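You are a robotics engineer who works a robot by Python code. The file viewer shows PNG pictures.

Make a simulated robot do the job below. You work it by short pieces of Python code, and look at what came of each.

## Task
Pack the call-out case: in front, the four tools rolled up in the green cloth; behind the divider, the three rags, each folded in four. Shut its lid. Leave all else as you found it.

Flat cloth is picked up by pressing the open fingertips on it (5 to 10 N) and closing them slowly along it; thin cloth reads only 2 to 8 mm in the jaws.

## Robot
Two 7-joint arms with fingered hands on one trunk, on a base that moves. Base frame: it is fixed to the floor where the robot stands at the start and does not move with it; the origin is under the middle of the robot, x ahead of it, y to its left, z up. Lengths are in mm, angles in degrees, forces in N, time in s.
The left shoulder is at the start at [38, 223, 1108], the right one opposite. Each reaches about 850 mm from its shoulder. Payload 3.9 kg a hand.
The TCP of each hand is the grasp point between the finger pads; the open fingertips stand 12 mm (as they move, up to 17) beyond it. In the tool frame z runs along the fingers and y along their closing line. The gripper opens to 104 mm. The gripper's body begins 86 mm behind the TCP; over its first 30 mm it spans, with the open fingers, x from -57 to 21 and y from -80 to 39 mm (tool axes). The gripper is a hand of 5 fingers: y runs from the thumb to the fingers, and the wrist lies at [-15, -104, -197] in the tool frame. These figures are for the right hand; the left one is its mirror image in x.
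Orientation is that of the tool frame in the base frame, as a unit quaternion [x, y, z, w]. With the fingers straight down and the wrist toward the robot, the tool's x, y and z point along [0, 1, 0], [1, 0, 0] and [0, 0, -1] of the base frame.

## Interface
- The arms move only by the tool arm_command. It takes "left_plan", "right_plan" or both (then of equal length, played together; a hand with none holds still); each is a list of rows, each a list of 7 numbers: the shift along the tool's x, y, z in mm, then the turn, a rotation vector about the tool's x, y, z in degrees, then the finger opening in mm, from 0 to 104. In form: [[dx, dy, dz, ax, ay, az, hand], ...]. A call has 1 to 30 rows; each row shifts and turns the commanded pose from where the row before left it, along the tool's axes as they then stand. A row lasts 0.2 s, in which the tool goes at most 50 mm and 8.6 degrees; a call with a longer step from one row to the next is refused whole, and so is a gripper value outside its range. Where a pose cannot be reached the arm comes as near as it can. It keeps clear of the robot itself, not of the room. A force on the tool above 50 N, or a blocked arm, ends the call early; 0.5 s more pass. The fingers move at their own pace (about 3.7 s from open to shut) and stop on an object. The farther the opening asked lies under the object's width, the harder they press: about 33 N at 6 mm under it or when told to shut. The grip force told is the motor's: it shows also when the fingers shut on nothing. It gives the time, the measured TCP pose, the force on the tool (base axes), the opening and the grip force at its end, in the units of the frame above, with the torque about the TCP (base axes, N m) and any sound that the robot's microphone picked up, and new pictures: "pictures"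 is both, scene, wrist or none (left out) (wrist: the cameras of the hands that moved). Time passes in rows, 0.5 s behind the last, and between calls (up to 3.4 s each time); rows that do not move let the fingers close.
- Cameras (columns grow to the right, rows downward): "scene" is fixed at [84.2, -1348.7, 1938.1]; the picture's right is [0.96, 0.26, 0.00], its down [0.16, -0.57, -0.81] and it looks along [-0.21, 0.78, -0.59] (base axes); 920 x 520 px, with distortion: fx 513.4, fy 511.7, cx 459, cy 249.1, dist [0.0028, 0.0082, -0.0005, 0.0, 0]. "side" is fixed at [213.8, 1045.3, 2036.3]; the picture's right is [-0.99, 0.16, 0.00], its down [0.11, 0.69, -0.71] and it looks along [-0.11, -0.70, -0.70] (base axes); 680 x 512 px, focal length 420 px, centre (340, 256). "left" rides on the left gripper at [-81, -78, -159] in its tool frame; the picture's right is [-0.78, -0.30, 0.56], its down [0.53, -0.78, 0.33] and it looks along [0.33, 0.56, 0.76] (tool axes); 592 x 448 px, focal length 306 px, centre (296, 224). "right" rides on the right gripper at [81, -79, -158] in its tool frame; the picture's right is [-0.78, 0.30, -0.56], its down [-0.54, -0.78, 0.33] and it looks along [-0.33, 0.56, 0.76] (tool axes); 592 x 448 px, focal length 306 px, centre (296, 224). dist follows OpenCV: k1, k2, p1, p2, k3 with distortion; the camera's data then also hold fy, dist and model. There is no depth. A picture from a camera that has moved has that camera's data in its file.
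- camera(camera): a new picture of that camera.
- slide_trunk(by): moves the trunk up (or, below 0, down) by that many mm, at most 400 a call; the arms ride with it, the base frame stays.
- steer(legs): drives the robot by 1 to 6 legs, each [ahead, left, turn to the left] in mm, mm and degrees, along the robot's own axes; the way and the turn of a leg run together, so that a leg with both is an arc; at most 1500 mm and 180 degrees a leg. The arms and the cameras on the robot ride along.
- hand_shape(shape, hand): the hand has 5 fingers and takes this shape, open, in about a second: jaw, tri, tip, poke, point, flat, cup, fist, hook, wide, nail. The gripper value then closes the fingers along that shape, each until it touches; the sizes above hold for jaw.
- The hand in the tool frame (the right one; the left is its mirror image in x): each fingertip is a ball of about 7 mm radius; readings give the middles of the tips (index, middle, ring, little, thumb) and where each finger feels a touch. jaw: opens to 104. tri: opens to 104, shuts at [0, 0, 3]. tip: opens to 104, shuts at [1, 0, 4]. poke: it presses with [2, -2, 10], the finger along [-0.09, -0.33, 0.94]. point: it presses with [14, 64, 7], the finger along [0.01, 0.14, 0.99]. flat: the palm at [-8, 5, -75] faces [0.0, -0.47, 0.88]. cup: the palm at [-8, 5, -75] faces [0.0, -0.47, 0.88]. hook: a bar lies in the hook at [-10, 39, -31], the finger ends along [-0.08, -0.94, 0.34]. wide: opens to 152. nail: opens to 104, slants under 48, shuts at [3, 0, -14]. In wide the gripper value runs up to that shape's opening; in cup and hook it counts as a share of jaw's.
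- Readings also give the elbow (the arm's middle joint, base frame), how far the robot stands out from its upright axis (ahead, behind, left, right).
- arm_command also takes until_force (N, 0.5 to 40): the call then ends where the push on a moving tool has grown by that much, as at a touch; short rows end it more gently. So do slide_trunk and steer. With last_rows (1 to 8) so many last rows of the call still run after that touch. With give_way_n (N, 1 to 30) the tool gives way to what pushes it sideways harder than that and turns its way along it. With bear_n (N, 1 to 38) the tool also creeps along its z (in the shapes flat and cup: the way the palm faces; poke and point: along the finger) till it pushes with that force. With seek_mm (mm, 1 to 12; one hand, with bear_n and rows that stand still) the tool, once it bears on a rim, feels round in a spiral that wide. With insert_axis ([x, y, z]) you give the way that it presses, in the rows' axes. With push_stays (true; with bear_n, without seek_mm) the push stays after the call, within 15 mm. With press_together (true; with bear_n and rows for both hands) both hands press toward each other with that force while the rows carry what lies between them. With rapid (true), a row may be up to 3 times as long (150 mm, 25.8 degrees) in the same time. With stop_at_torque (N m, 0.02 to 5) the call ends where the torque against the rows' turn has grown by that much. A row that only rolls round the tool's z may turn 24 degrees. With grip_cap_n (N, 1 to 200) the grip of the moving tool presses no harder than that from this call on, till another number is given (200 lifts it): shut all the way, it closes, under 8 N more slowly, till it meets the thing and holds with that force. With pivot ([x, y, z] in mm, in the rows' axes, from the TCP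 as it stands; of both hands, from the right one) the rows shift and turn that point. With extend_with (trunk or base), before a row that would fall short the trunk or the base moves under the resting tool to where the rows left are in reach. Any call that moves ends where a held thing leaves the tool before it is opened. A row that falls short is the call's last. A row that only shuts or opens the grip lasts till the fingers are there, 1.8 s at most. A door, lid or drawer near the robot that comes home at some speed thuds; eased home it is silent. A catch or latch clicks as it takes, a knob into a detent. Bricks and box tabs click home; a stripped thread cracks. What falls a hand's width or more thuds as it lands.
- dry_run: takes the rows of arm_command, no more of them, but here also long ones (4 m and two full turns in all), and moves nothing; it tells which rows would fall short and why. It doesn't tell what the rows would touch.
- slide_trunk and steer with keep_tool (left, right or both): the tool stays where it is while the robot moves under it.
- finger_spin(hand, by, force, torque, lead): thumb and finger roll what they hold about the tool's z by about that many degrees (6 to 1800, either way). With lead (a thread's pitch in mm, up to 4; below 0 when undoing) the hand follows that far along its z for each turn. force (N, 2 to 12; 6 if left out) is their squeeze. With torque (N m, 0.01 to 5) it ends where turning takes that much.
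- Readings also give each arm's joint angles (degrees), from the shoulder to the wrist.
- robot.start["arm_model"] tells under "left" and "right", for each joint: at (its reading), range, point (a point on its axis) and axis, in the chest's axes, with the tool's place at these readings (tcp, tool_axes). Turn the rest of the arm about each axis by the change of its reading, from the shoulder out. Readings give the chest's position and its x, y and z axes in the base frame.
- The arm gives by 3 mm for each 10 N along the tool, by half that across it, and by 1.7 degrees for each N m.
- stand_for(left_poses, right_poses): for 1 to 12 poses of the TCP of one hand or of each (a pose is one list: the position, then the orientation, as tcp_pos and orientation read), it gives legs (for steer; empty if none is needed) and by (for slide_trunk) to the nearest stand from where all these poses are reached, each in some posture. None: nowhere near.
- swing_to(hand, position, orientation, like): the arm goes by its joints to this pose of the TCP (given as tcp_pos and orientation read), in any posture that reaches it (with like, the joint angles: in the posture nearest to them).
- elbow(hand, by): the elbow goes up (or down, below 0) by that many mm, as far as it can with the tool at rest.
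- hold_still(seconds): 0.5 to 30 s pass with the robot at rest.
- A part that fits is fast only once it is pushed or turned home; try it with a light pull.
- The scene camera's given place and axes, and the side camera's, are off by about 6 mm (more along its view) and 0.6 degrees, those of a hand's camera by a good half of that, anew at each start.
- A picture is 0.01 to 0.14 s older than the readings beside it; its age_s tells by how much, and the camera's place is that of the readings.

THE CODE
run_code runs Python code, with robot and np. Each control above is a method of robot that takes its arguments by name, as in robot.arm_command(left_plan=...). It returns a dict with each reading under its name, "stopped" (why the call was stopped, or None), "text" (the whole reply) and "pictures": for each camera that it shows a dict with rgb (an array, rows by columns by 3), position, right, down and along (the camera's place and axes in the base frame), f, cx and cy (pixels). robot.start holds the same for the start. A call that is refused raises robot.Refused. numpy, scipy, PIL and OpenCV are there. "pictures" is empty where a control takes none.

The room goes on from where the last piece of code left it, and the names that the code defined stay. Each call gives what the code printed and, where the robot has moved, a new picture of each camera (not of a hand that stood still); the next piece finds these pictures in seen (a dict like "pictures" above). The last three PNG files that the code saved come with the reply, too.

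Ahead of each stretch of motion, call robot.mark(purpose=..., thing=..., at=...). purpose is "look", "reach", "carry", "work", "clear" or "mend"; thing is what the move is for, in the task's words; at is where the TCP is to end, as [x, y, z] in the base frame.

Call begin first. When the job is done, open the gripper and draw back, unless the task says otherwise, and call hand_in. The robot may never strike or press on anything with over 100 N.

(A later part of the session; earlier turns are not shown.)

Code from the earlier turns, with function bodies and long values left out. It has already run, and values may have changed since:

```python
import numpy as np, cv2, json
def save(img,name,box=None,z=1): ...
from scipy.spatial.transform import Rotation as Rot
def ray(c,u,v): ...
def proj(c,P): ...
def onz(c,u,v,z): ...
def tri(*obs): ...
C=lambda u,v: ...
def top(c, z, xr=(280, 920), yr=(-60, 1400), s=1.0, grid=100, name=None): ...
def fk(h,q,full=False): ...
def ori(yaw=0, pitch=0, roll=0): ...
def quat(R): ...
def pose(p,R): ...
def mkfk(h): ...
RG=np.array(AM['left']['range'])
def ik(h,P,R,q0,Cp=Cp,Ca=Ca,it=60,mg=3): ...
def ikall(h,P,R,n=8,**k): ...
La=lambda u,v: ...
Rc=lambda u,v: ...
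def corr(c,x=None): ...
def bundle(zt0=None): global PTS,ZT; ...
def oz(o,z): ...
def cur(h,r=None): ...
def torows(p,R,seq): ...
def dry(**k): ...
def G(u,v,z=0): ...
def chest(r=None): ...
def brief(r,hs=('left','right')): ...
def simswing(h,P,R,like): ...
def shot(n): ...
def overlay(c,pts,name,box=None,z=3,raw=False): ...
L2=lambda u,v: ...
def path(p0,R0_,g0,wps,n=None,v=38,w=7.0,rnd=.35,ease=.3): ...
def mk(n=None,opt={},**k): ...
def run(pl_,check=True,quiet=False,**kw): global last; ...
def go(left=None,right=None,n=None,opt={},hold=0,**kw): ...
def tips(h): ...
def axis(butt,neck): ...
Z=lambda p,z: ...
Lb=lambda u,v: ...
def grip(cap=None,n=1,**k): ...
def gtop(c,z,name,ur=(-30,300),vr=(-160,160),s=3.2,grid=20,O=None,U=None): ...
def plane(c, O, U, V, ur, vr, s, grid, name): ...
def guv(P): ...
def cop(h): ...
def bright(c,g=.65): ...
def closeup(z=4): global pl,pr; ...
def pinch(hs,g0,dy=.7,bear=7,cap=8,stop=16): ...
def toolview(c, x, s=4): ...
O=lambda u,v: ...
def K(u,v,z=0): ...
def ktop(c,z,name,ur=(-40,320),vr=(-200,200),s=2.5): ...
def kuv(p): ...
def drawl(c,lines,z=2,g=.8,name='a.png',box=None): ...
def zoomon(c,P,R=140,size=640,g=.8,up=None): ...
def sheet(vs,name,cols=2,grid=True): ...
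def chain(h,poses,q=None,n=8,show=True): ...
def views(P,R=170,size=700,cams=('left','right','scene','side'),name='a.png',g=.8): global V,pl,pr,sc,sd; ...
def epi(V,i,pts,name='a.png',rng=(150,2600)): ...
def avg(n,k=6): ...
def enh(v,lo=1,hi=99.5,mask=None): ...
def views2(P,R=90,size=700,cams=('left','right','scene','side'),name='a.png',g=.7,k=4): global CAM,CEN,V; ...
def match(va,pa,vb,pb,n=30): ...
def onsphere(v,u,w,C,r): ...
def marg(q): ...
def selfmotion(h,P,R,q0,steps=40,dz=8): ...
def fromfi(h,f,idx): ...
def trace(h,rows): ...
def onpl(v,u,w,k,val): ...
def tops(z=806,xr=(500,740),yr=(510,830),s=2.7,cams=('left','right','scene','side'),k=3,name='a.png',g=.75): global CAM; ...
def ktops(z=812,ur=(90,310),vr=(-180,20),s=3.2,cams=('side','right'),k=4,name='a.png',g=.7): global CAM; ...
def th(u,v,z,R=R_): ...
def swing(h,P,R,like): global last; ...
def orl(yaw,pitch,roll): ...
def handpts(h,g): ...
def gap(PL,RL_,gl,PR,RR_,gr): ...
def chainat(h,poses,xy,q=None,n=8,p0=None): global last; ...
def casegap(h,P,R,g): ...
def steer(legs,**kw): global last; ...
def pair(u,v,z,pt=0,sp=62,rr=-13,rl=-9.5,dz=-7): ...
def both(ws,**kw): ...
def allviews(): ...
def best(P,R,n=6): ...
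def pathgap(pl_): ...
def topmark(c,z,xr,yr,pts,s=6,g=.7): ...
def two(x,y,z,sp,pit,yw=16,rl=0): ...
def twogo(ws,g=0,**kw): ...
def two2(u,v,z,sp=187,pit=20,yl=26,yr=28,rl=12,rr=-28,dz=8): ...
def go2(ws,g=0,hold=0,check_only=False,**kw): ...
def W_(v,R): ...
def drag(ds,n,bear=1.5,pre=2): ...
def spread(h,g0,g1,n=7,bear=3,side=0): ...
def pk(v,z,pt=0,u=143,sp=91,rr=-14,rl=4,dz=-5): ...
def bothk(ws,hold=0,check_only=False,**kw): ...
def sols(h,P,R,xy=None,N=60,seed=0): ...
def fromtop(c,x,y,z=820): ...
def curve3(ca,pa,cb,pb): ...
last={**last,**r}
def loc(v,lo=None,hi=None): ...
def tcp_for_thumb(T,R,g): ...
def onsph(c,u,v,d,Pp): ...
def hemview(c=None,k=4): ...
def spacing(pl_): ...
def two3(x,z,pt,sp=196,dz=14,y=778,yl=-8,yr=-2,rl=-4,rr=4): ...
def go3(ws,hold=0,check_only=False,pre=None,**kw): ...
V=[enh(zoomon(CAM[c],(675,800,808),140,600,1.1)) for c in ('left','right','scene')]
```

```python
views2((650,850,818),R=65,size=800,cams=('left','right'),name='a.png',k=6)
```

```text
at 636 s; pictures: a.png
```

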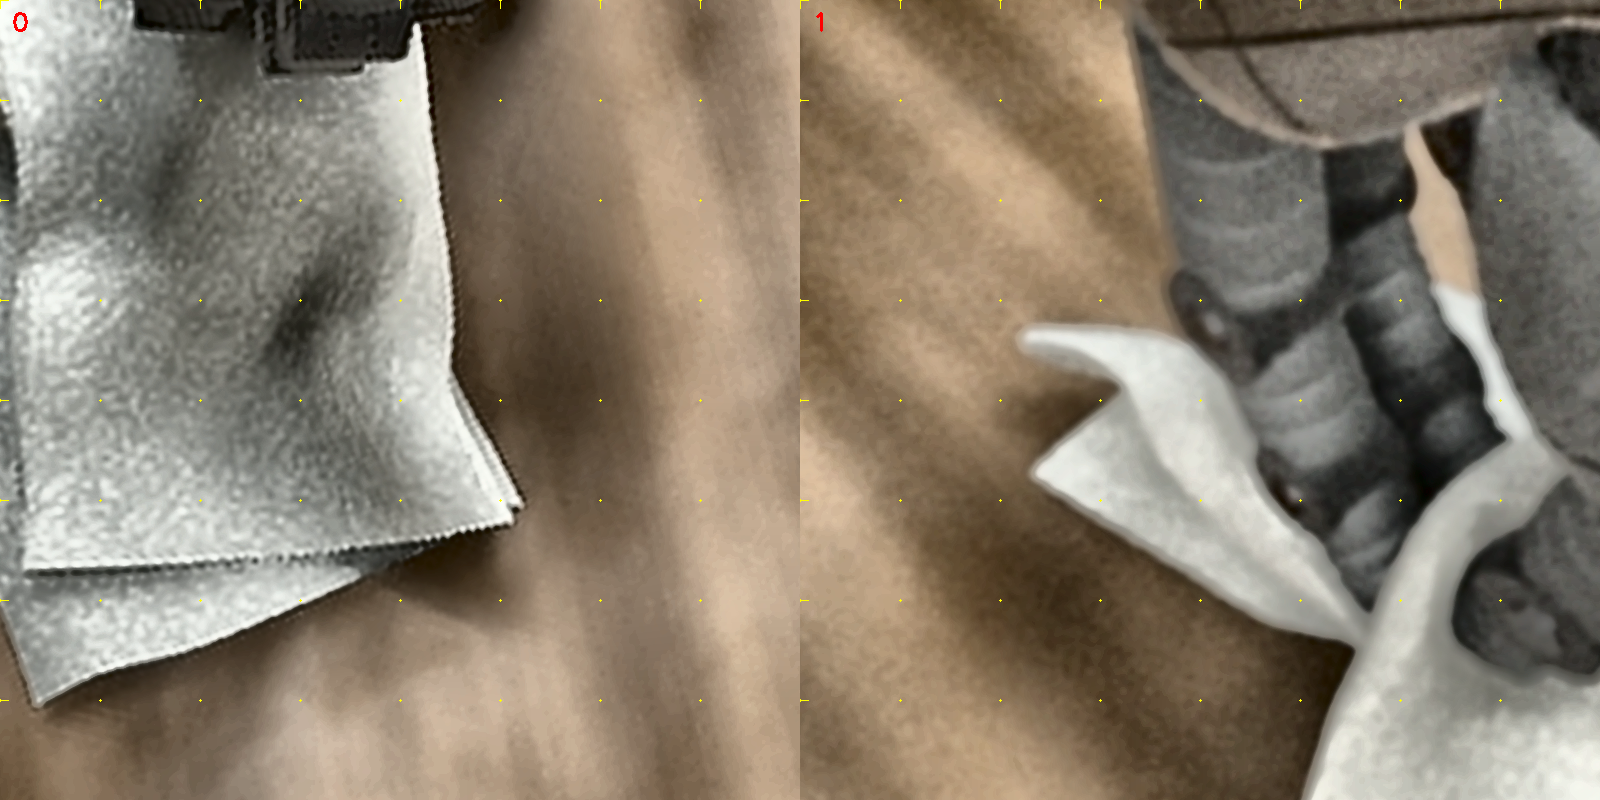

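```python
print('apex',tri((V[0],513,520),(V[1],220,338)))
print('bulge',tri((V[0],522,505),(V[1],233,472)))
curve3(V[0],[(490,470),(465,420),(450,370),(453,300),(445,220)],V[1],[(220,338),(290,360),(330,390),(370,460),(420,520),(490,590),(550,640)])
for p in [(400,420),(360,380)]:
    print(p,[onz(V[0],*p,z).round() for z in (820,830,840)])
curve3(V[0],[(420,450),(390,400),(380,340)],V[1],[(220,330),(290,327),(360,332),(400,355),(440,410),(460,470)])
```

```text
apex (array([636.2, 876.6, 821.6]), [2.2, 2.2])
bulge (array([630.6, 867.5, 800.6]), [2.4, 2.4])
(490, 470) [639.5 866.5 821.6] 0.0 [286. 359.]
(465, 420) [641.  857.1 820.8] 0.0 [329. 389.]
(450, 370) [640.2 844.8 813.6] 0.0 [374. 464.]
(453, 300) [636.9 833.9 817. ] 0.0 [402. 498.]
(445, 220) [634.8 819.5 818.4] 0.0 [453. 553.]
(400, 420) [array([651., 854., 820.]), array([652., 858., 830.]), array([653., 863., 840.])]
(360, 380) [array([656., 846., 820.]), array([656., 850., 830.]), array([657., 855., 840.])]
(420, 450) [649.6 862.  825. ] 0.0 [351. 331.]
(390, 400) [652.2 852.5 824.7] 0.0 [400. 356.]
(380, 340) [650.7 839.  818.5] 0.0 [448. 433.]
at 636 s; pictures: none, as the robot has not moved
```

```python
robot.mark(purpose='mend',thing='white rag, set its middle down and flatten it',at=[644,774,815])
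go(right=[((644,780,817),ori(88,1.8,-2),0,5)],quiet=True)
rows=[[0,0,0,0,0,0,0]]*2+[[0,-.6,0,0,0,0,g] for g in range(16,65,6)]+[[0,0,0,0,0,0,64]]*2
run({'right':rows},check=False,bear_n=3.5)
print(tips('right').round(1))
tops(z=808,xr=(560,780),yr=(630,930),s=2.6,name='a.png',cams=('left','right','scene'))
```

```text
t 642.5 stopped None
right [644.5 774.5 813.9] z [0.04, 0.03, -1.0] y [0.04, 1.0, 0.03] F [-0.4, -0.9, 5.4] w 52.4 gf 5.1 q [64.0, 20.0, -96.0, 84.0, 87.0, -39.0, -37.0]
   right joints allow a turn about the tool's z of [150.0, -90.0]
   left_mean force [-0.34, -0.82, -0.03]
   right_mean force [-0.5, 0.31, 4.17]
[[639.5 808.1 810.2]
 [656.9 808.9 811.3]
 [673.7 808.  816. ]
 [687.6 807.5 828.8]
 [642.9 742.3 810.1]]
at 643 s; pictures: scene, right, side, a.png
```

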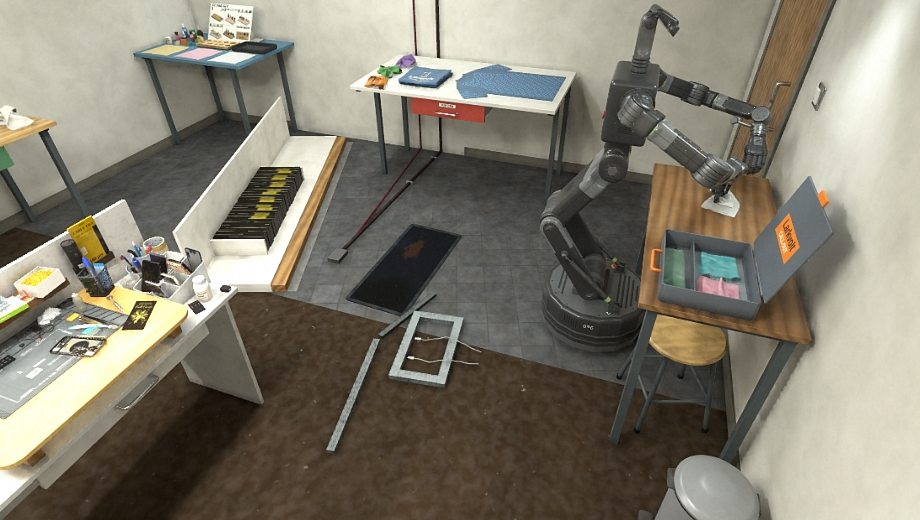

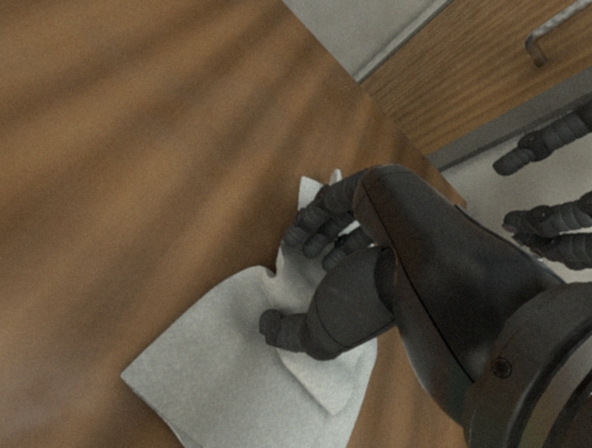

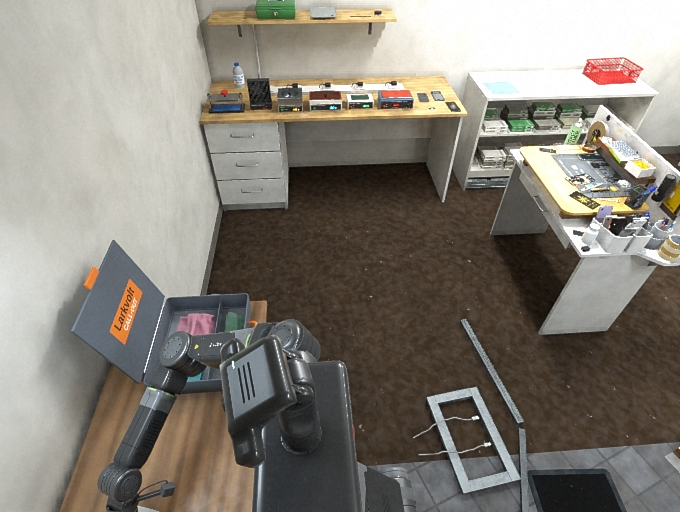

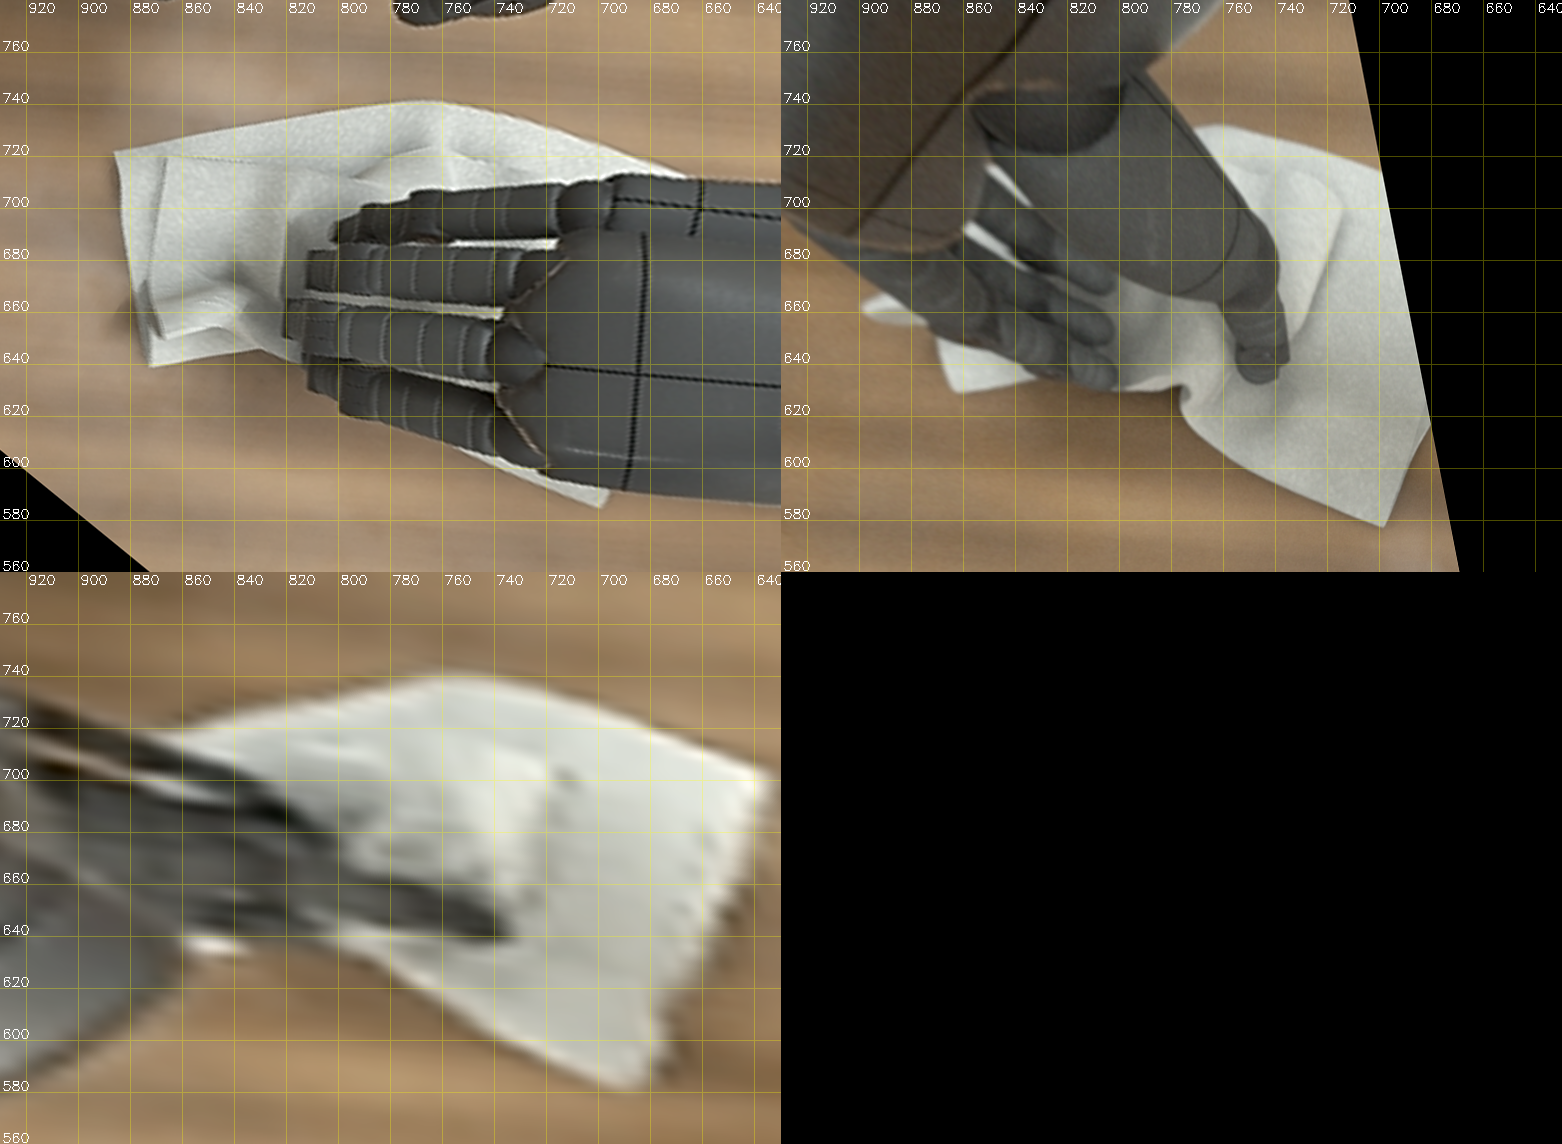

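```python
print(last['chest position'],[k for k in last if k.startswith('chest')])
for pt in (0,12,22):
    print('pitch',pt)
    chain('left',[((690,885,905),ori(-45,0,0)),((640,868,870),ori(-5,pt,0)),((645,862,820),ori(-5,pt,0)),((620,850,920),ori(-5,pt,0)),((612,872,822),ori(-5,pt,0))])
chain('right',[((640,770,850),ori(85,0,-2)),((603,709,845),ori(65,0,-2)),((603,709,818),ori(65,0,-2)),((620,675,815),ori(86,0,-2))])
```

```text
[209.0, 753.0, 1243.7] ['chest position', 'chest axes']
pitch 0
left [690. 885. 905.] q [56.0, 55.0, -74.0, 111.0, 57.0, -50.0, 18.0] err 0.1 elbow [ 453. 1216. 1135.] wrist [ 627.  970. 1102.]
left [640. 868. 870.] q [42.0, 46.0, -72.0, 123.0, 18.0, -80.0, 73.0] err 0.0 elbow [ 445. 1181. 1068.] wrist [ 537.  892. 1067.]
left [645. 862. 820.] q [39.0, 43.0, -74.0, 116.0, 13.0, -74.0, 74.0] err 0.1 elbow [ 439. 1169. 1049.] wrist [ 542.  886. 1017.]
left [620. 850. 920.] q [46.0, 43.0, -69.0, 131.0, 22.0, -91.0, 74.0] err 0.0 elbow [ 462. 1169. 1073.] wrist [ 517.  874. 1117.]
left [612. 872. 822.] q [36.0, 46.0, -75.0, 122.0, 10.0, -76.0, 77.0] err 0.0 elbow [ 423. 1185. 1052.] wrist [ 509.  896. 1019.]
pitch 12
left [690. 885. 905.] q [56.0, 55.0, -74.0, 111.0, 57.0, -50.0, 18.0] err 0.1 elbow [ 453. 1216. 1135.] wrist [ 627.  970. 1102.]
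left [640. 868. 870.] q [32.0, 46.0, -70.0, 127.0, -2.0, -77.0, 76.0] err 0.0 elbow [ 413. 1186. 1045.] wrist [ 499.  895. 1041.]
left [645. 862. 820.] q [29.0, 44.0, -72.0, 118.0, -7.0, -71.0, 79.0] err 0.1 elbow [ 406. 1174. 1028.] wrist [504. 889. 991.]
left [620. 850. 920.] q [35.0, 44.0, -68.0, 135.0, 2.0, -89.0, 74.0] err 0.0 elbow [ 429. 1173. 1044.] wrist [ 479.  877. 1091.]
left [612. 872. 822.] q [26.0, 47.0, -73.0, 124.0, -11.0, -73.0, 81.0] err 0.0 elbow [ 389. 1189. 1032.] wrist [471. 899. 993.]
pitch 22
left [690. 885. 905.] q [56.0, 55.0, -74.0, 111.0, 57.0, -50.0, 18.0] err 0.1 elbow [ 453. 1216. 1135.] wrist [ 627.  970. 1102.]
left [640. 868. 870.] q [23.0, 46.0, -67.0, 127.0, -19.0, -73.0, 79.0] err 0.1 elbow [ 381. 1187. 1026.] wrist [ 471.  898. 1014.]
left [645. 862. 820.] q [21.0, 43.0, -69.0, 118.0, -25.0, -68.0, 83.0] err 0.1 elbow [ 374. 1173. 1010.] wrist [476. 892. 964.]
left [620. 850. 920.] q [26.0, 43.0, -67.0, 136.0, -16.0, -84.0, 73.0] err 0.0 elbow [ 393. 1174. 1021.] wrist [ 451.  880. 1064.]
left [612. 872. 822.] q [17.0, 46.0, -71.0, 123.0, -29.0, -70.0, 85.0] err 0.0 elbow [ 356. 1188. 1015.] wrist [443. 902. 966.]
right [640. 770. 850.] q [69.0, 22.0, -96.0, 90.0, 82.0, -41.0, -25.0] err 0.1 elbow [ 512.  402. 1127.] wrist [ 639.  665. 1048.]
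right [603. 709. 845.] q [63.0, 36.0, -95.0, 109.0, 52.0, -42.0, 13.0] err 0.0 elbow [ 465.  335. 1115.] wrist [ 566.  611. 1043.]
right [603. 709. 818.] q [60.0, 35.0, -96.0, 106.0, 50.0, -39.0, 12.0] err 0.0 elbow [ 462.  340. 1102.] wrist [ 566.  611. 1016.]
right [620. 675. 815.] q [69.0, 35.0, -103.0, 95.0, 91.0, -34.0, -40.0] err 0.0 elbow [ 476.  335. 1136.] wrist [ 621.  570. 1013.]
at 643 s; pictures: none, as the robot has not moved
```

```python
print(RG.T)
WR=[((641,772,850),ori(86,0,-2),52,4),((610,718,848),ori(68,0,-2),22,6),((604,710,826),ori(65,0,-2),10,6)]
WL=[((725,885,915),ori(-72,0,0),44,4),((680,890,895),ori(-35,5,0),40,6),((642,872,862),ori(-5,12,0),36,6)]
pl_=mk(None,{},left=WL,right=WR);print(pathgap(pl_),len(pl_['left']))
robot.mark(purpose='mend',thing='white rag, both ends of its fold',at=[642,872,862])
go(left=WL,right=WR,hold=1)
tops(z=808,xr=(560,780),yr=(630,930),s=2.6,name='a.png',cams=('left','right'))
views2((650,850,818),R=75,size=800,cams=('left','right'),name='b.png',k=6)
```

```text
[[ -66.  -23. -147.    2. -164. -115. -172.]
 [ 170.  147.  147.  144.  164.  115.  172.]]
(3, 18, (np.float64(44.6), [-8.0, 40.0, -32.0], [-46.0, 27.0, -88.0])) 18
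t 647.2 stopped None
left [641.4 872.4 861.5] z [0.21, -0.02, -0.98] y [0.97, -0.09, 0.21] F [-0.4, -0.7, -0.6] w 35.6 gf 0.1 q [28.0, 46.0, -66.0, 125.0, -3.0, -75.0, 73.0]
right [602.7 710.6 823.6] z [0.03, -0.01, -1.0] y [0.42, 0.91, 0.0] F [-0.3, 0.3, -0.5] w 8.8 gf 0.0 q [60.0, 35.0, -95.0, 106.0, 50.0, -40.0, 12.0]
   right joints allow a turn about the tool's z of [110.0, -180.0]
   left joints allow a turn about the tool's z of [290.0, -80.0]
at 647 s; pictures: scene, right, left, side, a.png, b.png
```

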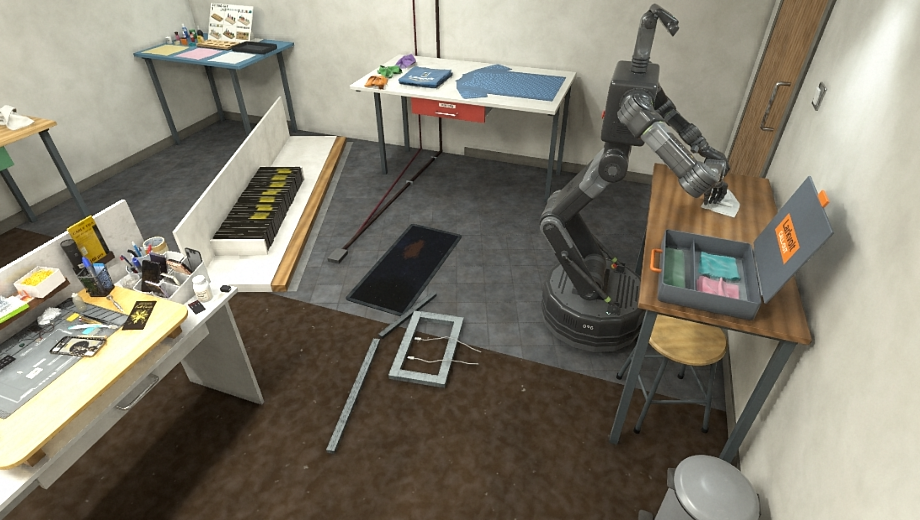

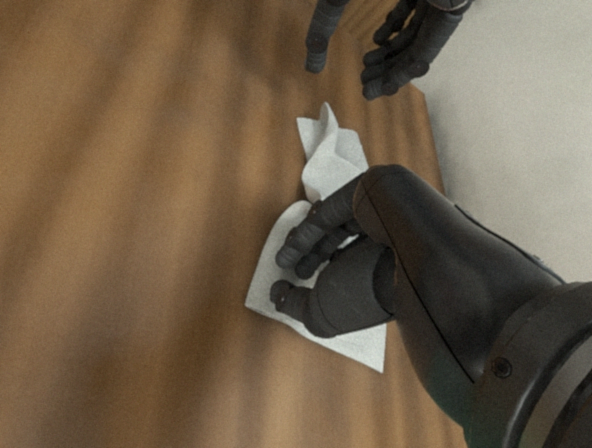

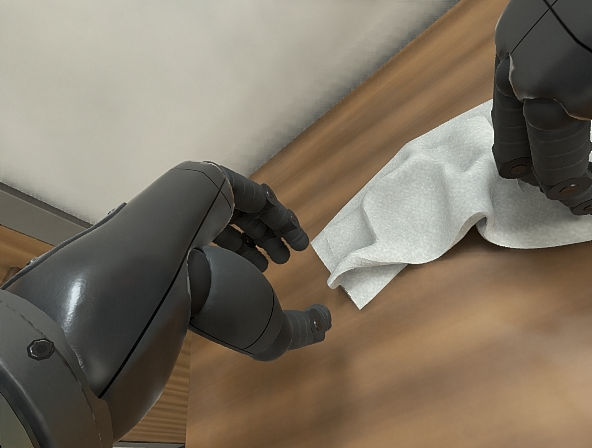

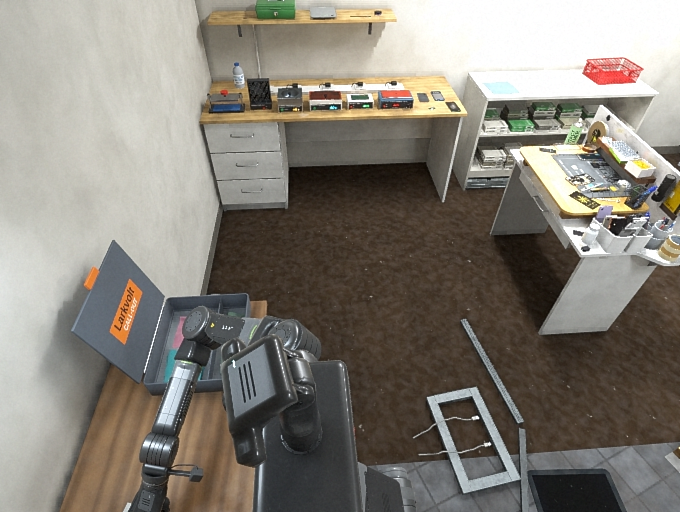

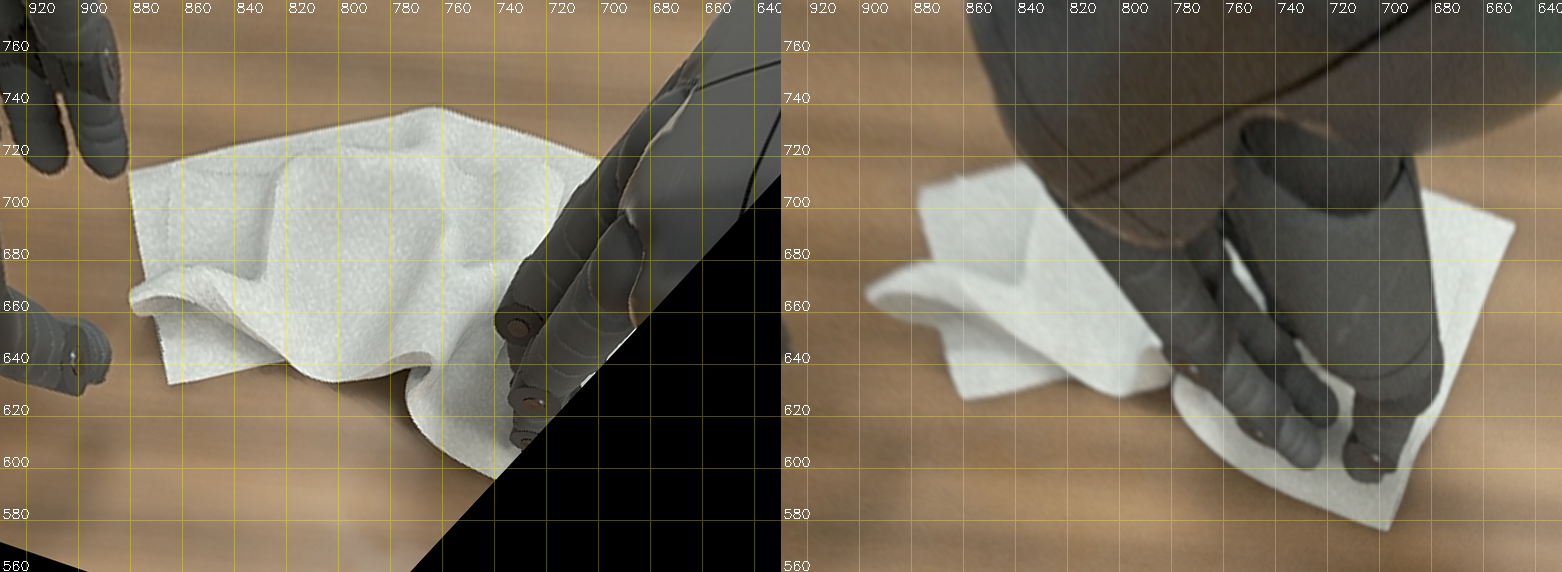

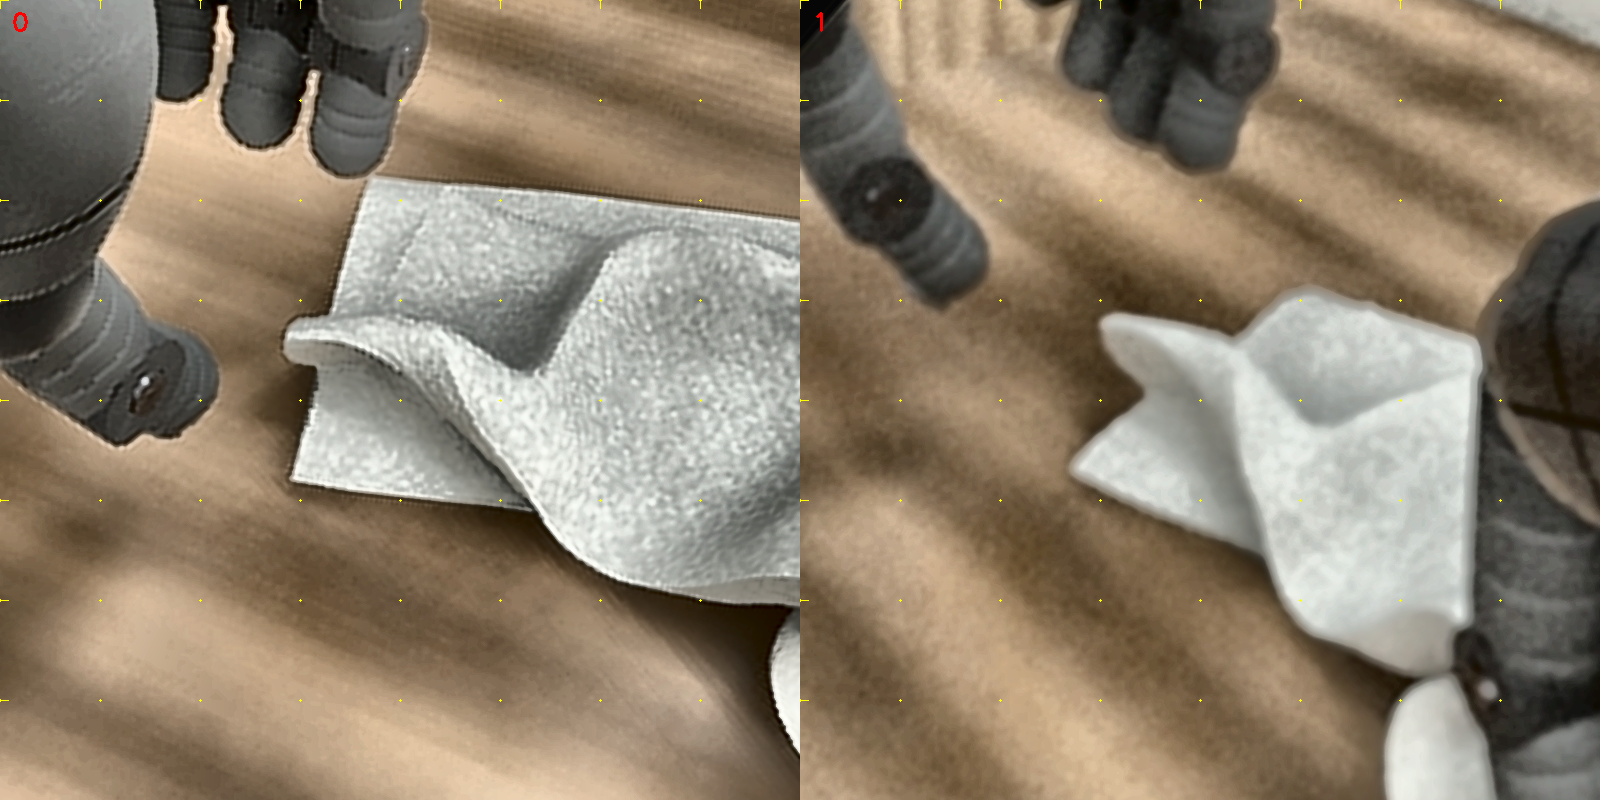

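```python
print('tip',tri((V[0],288,335),(V[1],305,322)))
print('bulge',tri((V[0],291,481),(V[1],271,470)))
print('valley',tri((V[0],318,368),(V[1],345,395)))
print('dip',tri((V[0],537,375),(V[1],520,425)))
print('kink',tri((V[0],440,328),(V[1],440,345)))
curve3(V[0],[(340,338),(385,355),(420,385),(470,440)],V[1],[(305,325),(350,342),(400,360),(432,380),(440,440),(455,510),(470,560)])
print(tips('left').round(1))
```

```text
tip (array([648.1, 872.5, 827.2]), [2.0, 2.0])
bulge (array([634. , 867.7, 801.1]), [1.6, 1.6])
valley (array([657.2, 871.6, 806.6]), [2.1, 2.1])
dip (array([661. , 827.7, 819.9]), [1.8, 1.8])
kink (array([658. , 846.1, 829.7]), [1.5, 1.5])
(340, 338) [662.9 867.5 814. ] 0.0 [387. 355.]
(385, 355) [658.2 856.1 819.1] 0.0 [409. 366.]
(420, 385) [644.5 844.3 832.2] 0.0 [399. 360.]
(470, 440) [624.9 829.4 849.7] 0.0 [372. 350.]
[[665.7 864.2 862.6]
 [667.6 880.8 862.7]
 [669.8 897.8 867.2]
 [669.9 913.1 879.5]
 [616.6 874.6 852.4]]
at 647 s; pictures: none, as the robot has not moved
```

```python
robot.mark(purpose='mend',thing='white rag, pinch the left end of its fold',at=[654,860,821])
go(left=[((650,863,838),ori(-3,10,0),36,3),((654,860,821),ori(-3,10,0),34,3)],right=[((602,710,820),ori(65,0,-2),10,3),((602,710,816),ori(65,0,-2),10,3)],quiet=True)
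grip(cap=10,n=2,left=0)
print(tips('left').round(1))
views2((650,850,818),R=75,size=800,cams=('left','right'),name='b.png',k=4)
```

```text
t 651.8 stopped None
left [654.4 859.8 821.5] z [0.17, -0.01, -0.98] y [0.98, -0.05, 0.17] F [-0.5, -0.7, 0.0] w 0.0 gf 10.1 q [27.0, 41.0, -66.0, 117.0, -4.0, -73.0, 74.0]
   left joints allow a turn about the tool's z of [70.0, -90.0]
   left_mean force [-0.44, -0.72, -0.12]
   right_mean force [-0.27, 0.56, -0.32]
[[660.3 851.5 818.2]
 [658.9 872.3 817.4]
 [656.1 887.7 819.9]
 [656.8 902.9 834. ]
 [647.5 859.9 815.3]]
at 652 s; pictures: scene, right, left, side, b.png
```

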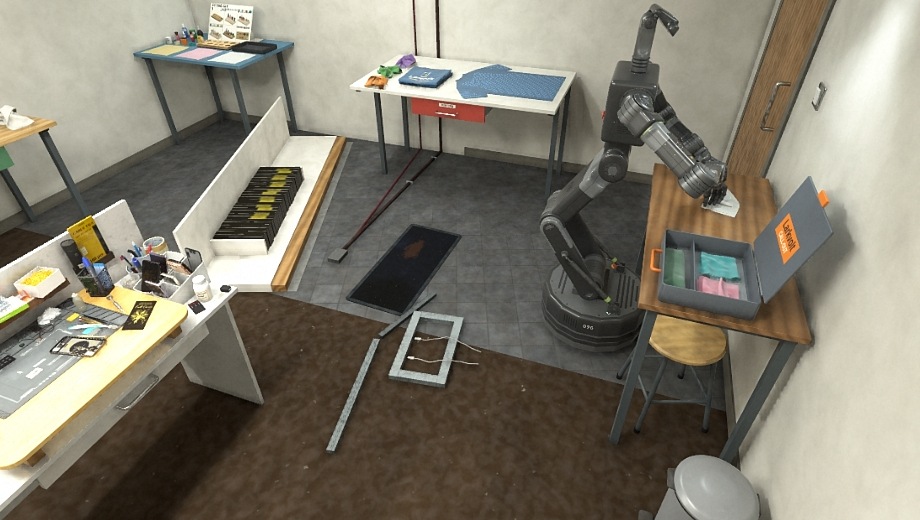

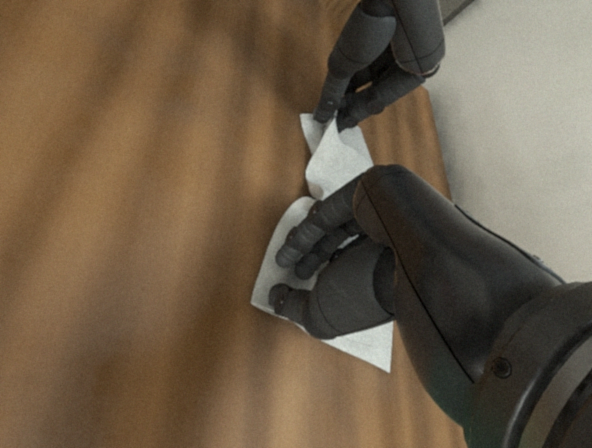

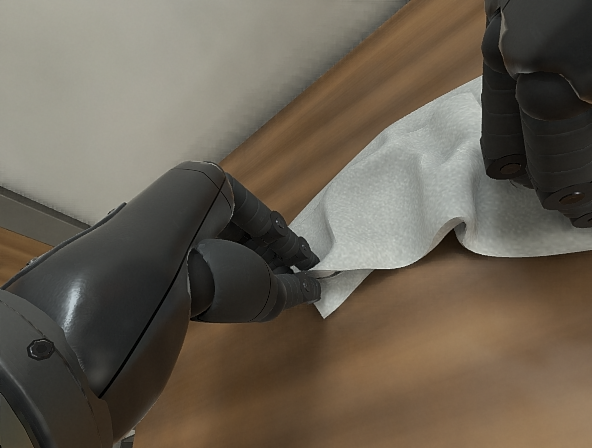

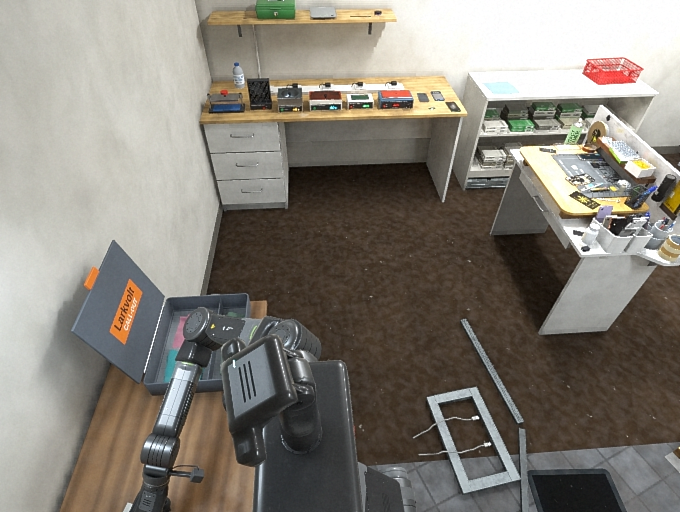

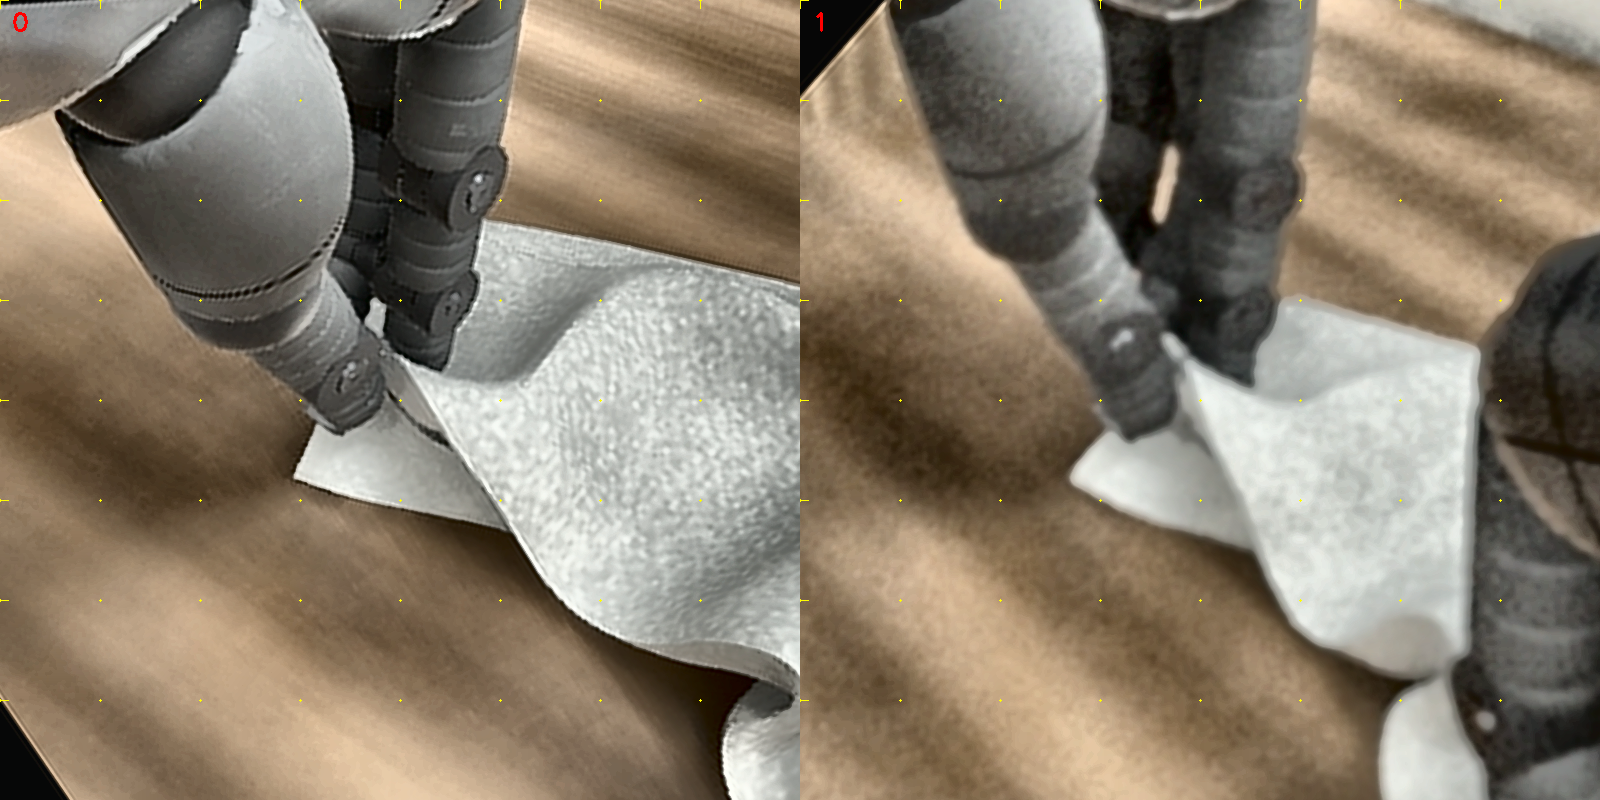

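```python
robot.mark(purpose='mend',thing='white rag, draw its fold straight',at=[608,674,812])
p,R=cur('right');n=9;d=np.array([608,674,p[2]])-p;rows=[[0,0,0,0,0,0,10]]*3
for i in range(n):
    R2=ori(65+23*(i+1)/n,0,-2);s=R.T@(d/n);rv=Rot.from_matrix(R.T@R2).as_rotvec(degrees=True);rows.append([*s,*rv,10]);R=R2
run({'right':rows},check=False,bear_n=2.5)
print(tips('right').round(1))
tops(z=808,xr=(560,780),yr=(630,930),s=2.6,name='a.png',cams=('left','right','scene'))
```

```text
t 654.8 stopped None
right [608.2 674.  814.1] z [0.04, -0.0, -1.0] y [0.04, 1.0, -0.0] F [0.0, 1.1, 2.5] w 8.0 gf 0.0 q [67.0, 36.0, -102.0, 97.0, 89.0, -35.0, -40.0]
   right joints allow a turn about the tool's z of [140.0, -160.0]
[[602.6 686.8 809.5]
 [619.6 685.1 809.6]
 [636.9 685.7 815.1]
 [651.7 687.8 827.4]
 [608.6 661.  811. ]]
at 655 s; pictures: scene, right, side, a.png
```

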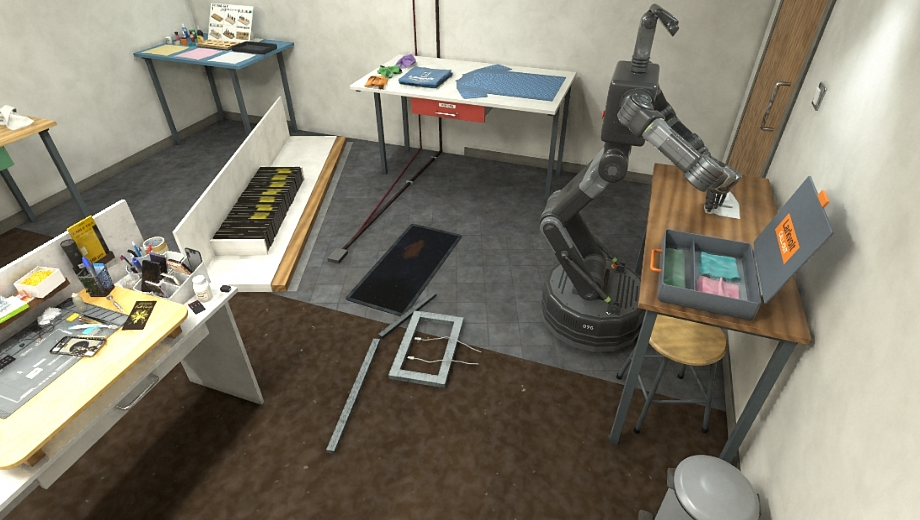

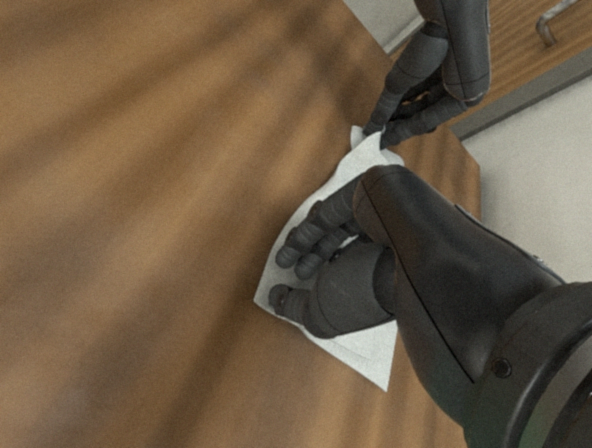

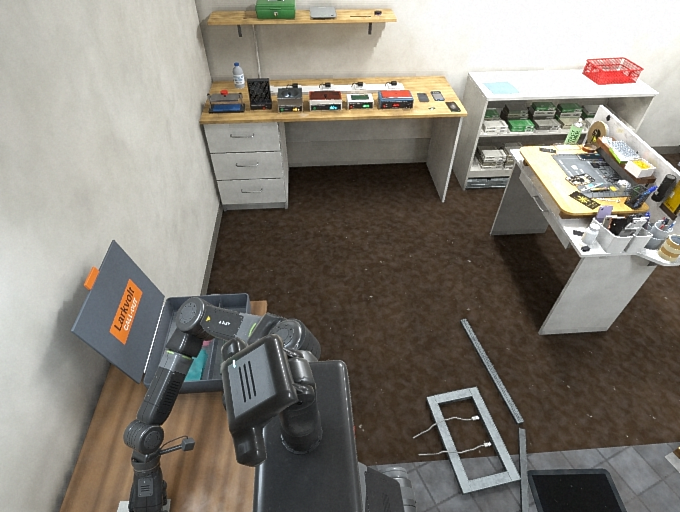

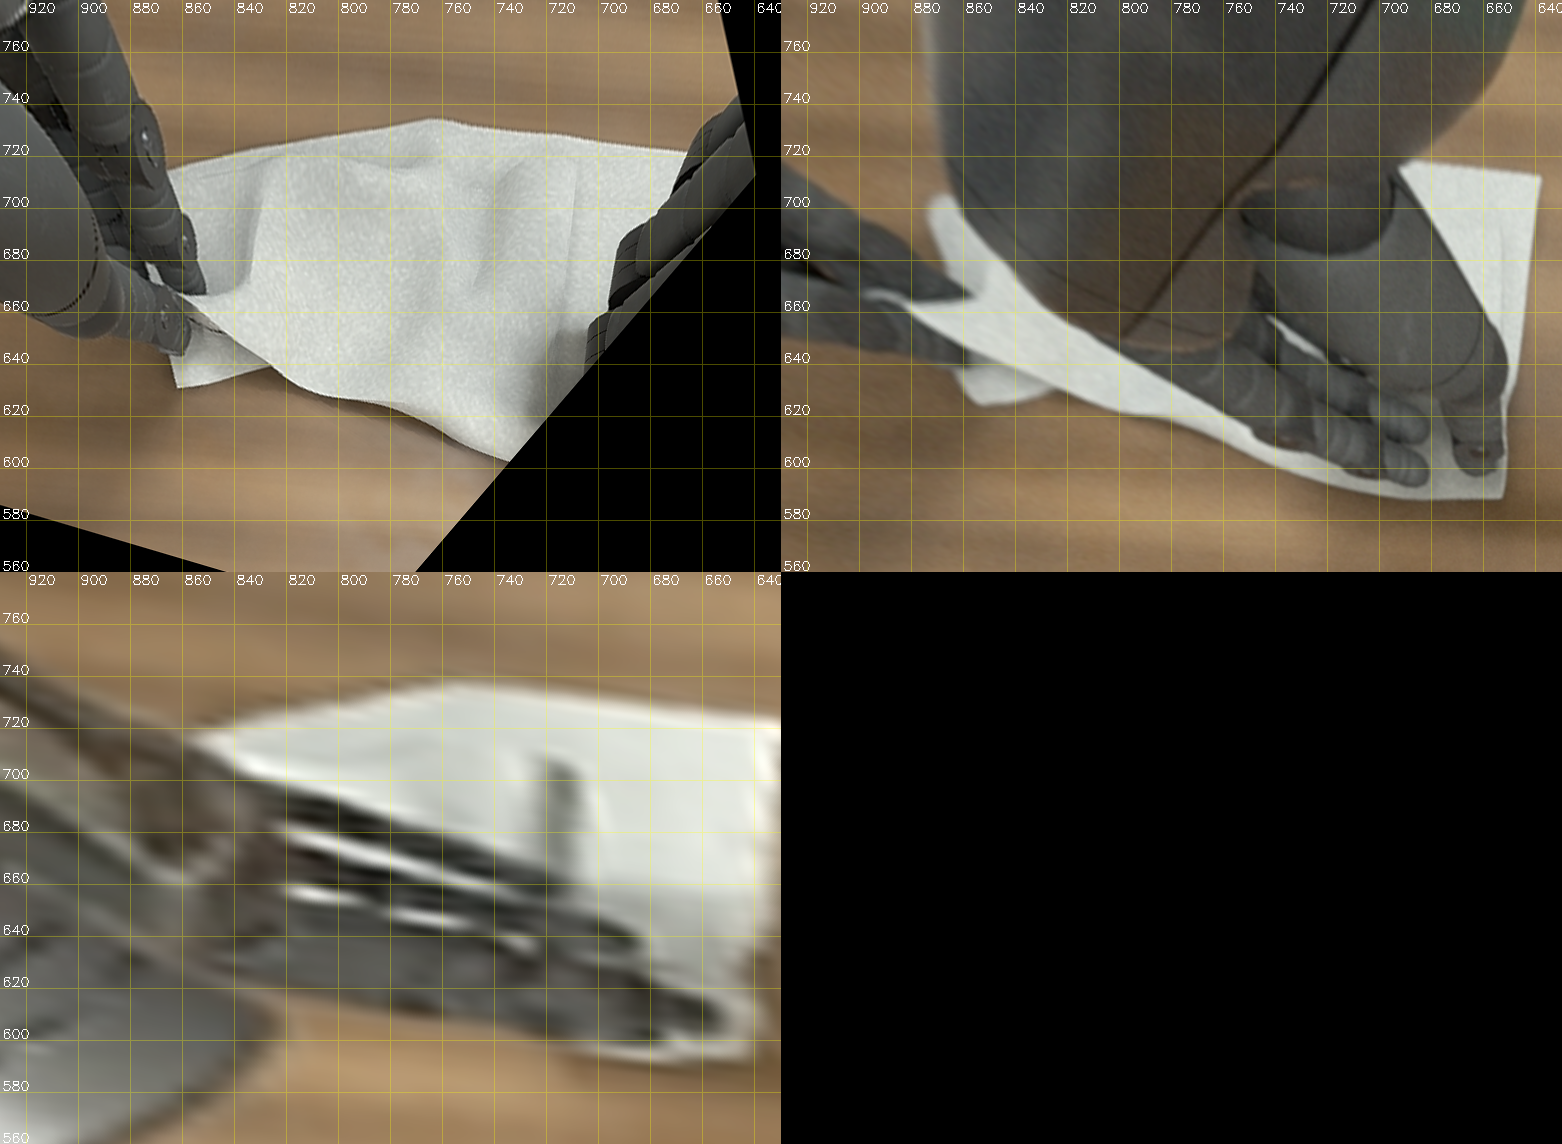

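```python
WL=[((640,864,850),ori(-3,10,4),0,4),((622,858,888),ori(-3,10,9),0,5)]
pl_=mk(None,{},left=WL);print(pathgap(pl_))
robot.mark(purpose='mend',thing='white rag, lift the left end of its fold',at=[622,858,888])
go(left=WL,hold=5)
tops(z=808,xr=(560,780),yr=(630,930),s=2.6,name='a.png',cams=('left','scene'))
views2((660,810,835),R=130,size=800,cams=('left','right','scene'),name='b.png',k=4)
```

```text
(0, 10, (np.float64(83.6), [-81.0, -79.0, -158.0], [8.0, 20.0, -92.0]))
t 657.8 stopped None
left [622.2 858.2 888.4] z [0.18, 0.15, -0.97] y [0.98, -0.05, 0.17] F [-0.2, -1.0, -0.4] w 0.0 gf 10.0 q [32.0, 37.0, -68.0, 128.0, -4.0, -97.0, 67.0]
   left_mean force [-0.32, -0.84, -0.4]
   right_mean force [-0.03, 0.9, 0.87]
   left joints allow a turn about the tool's z of [280.0, -60.0]
at 658 s; pictures: scene, left, side, a.png, b.png
```

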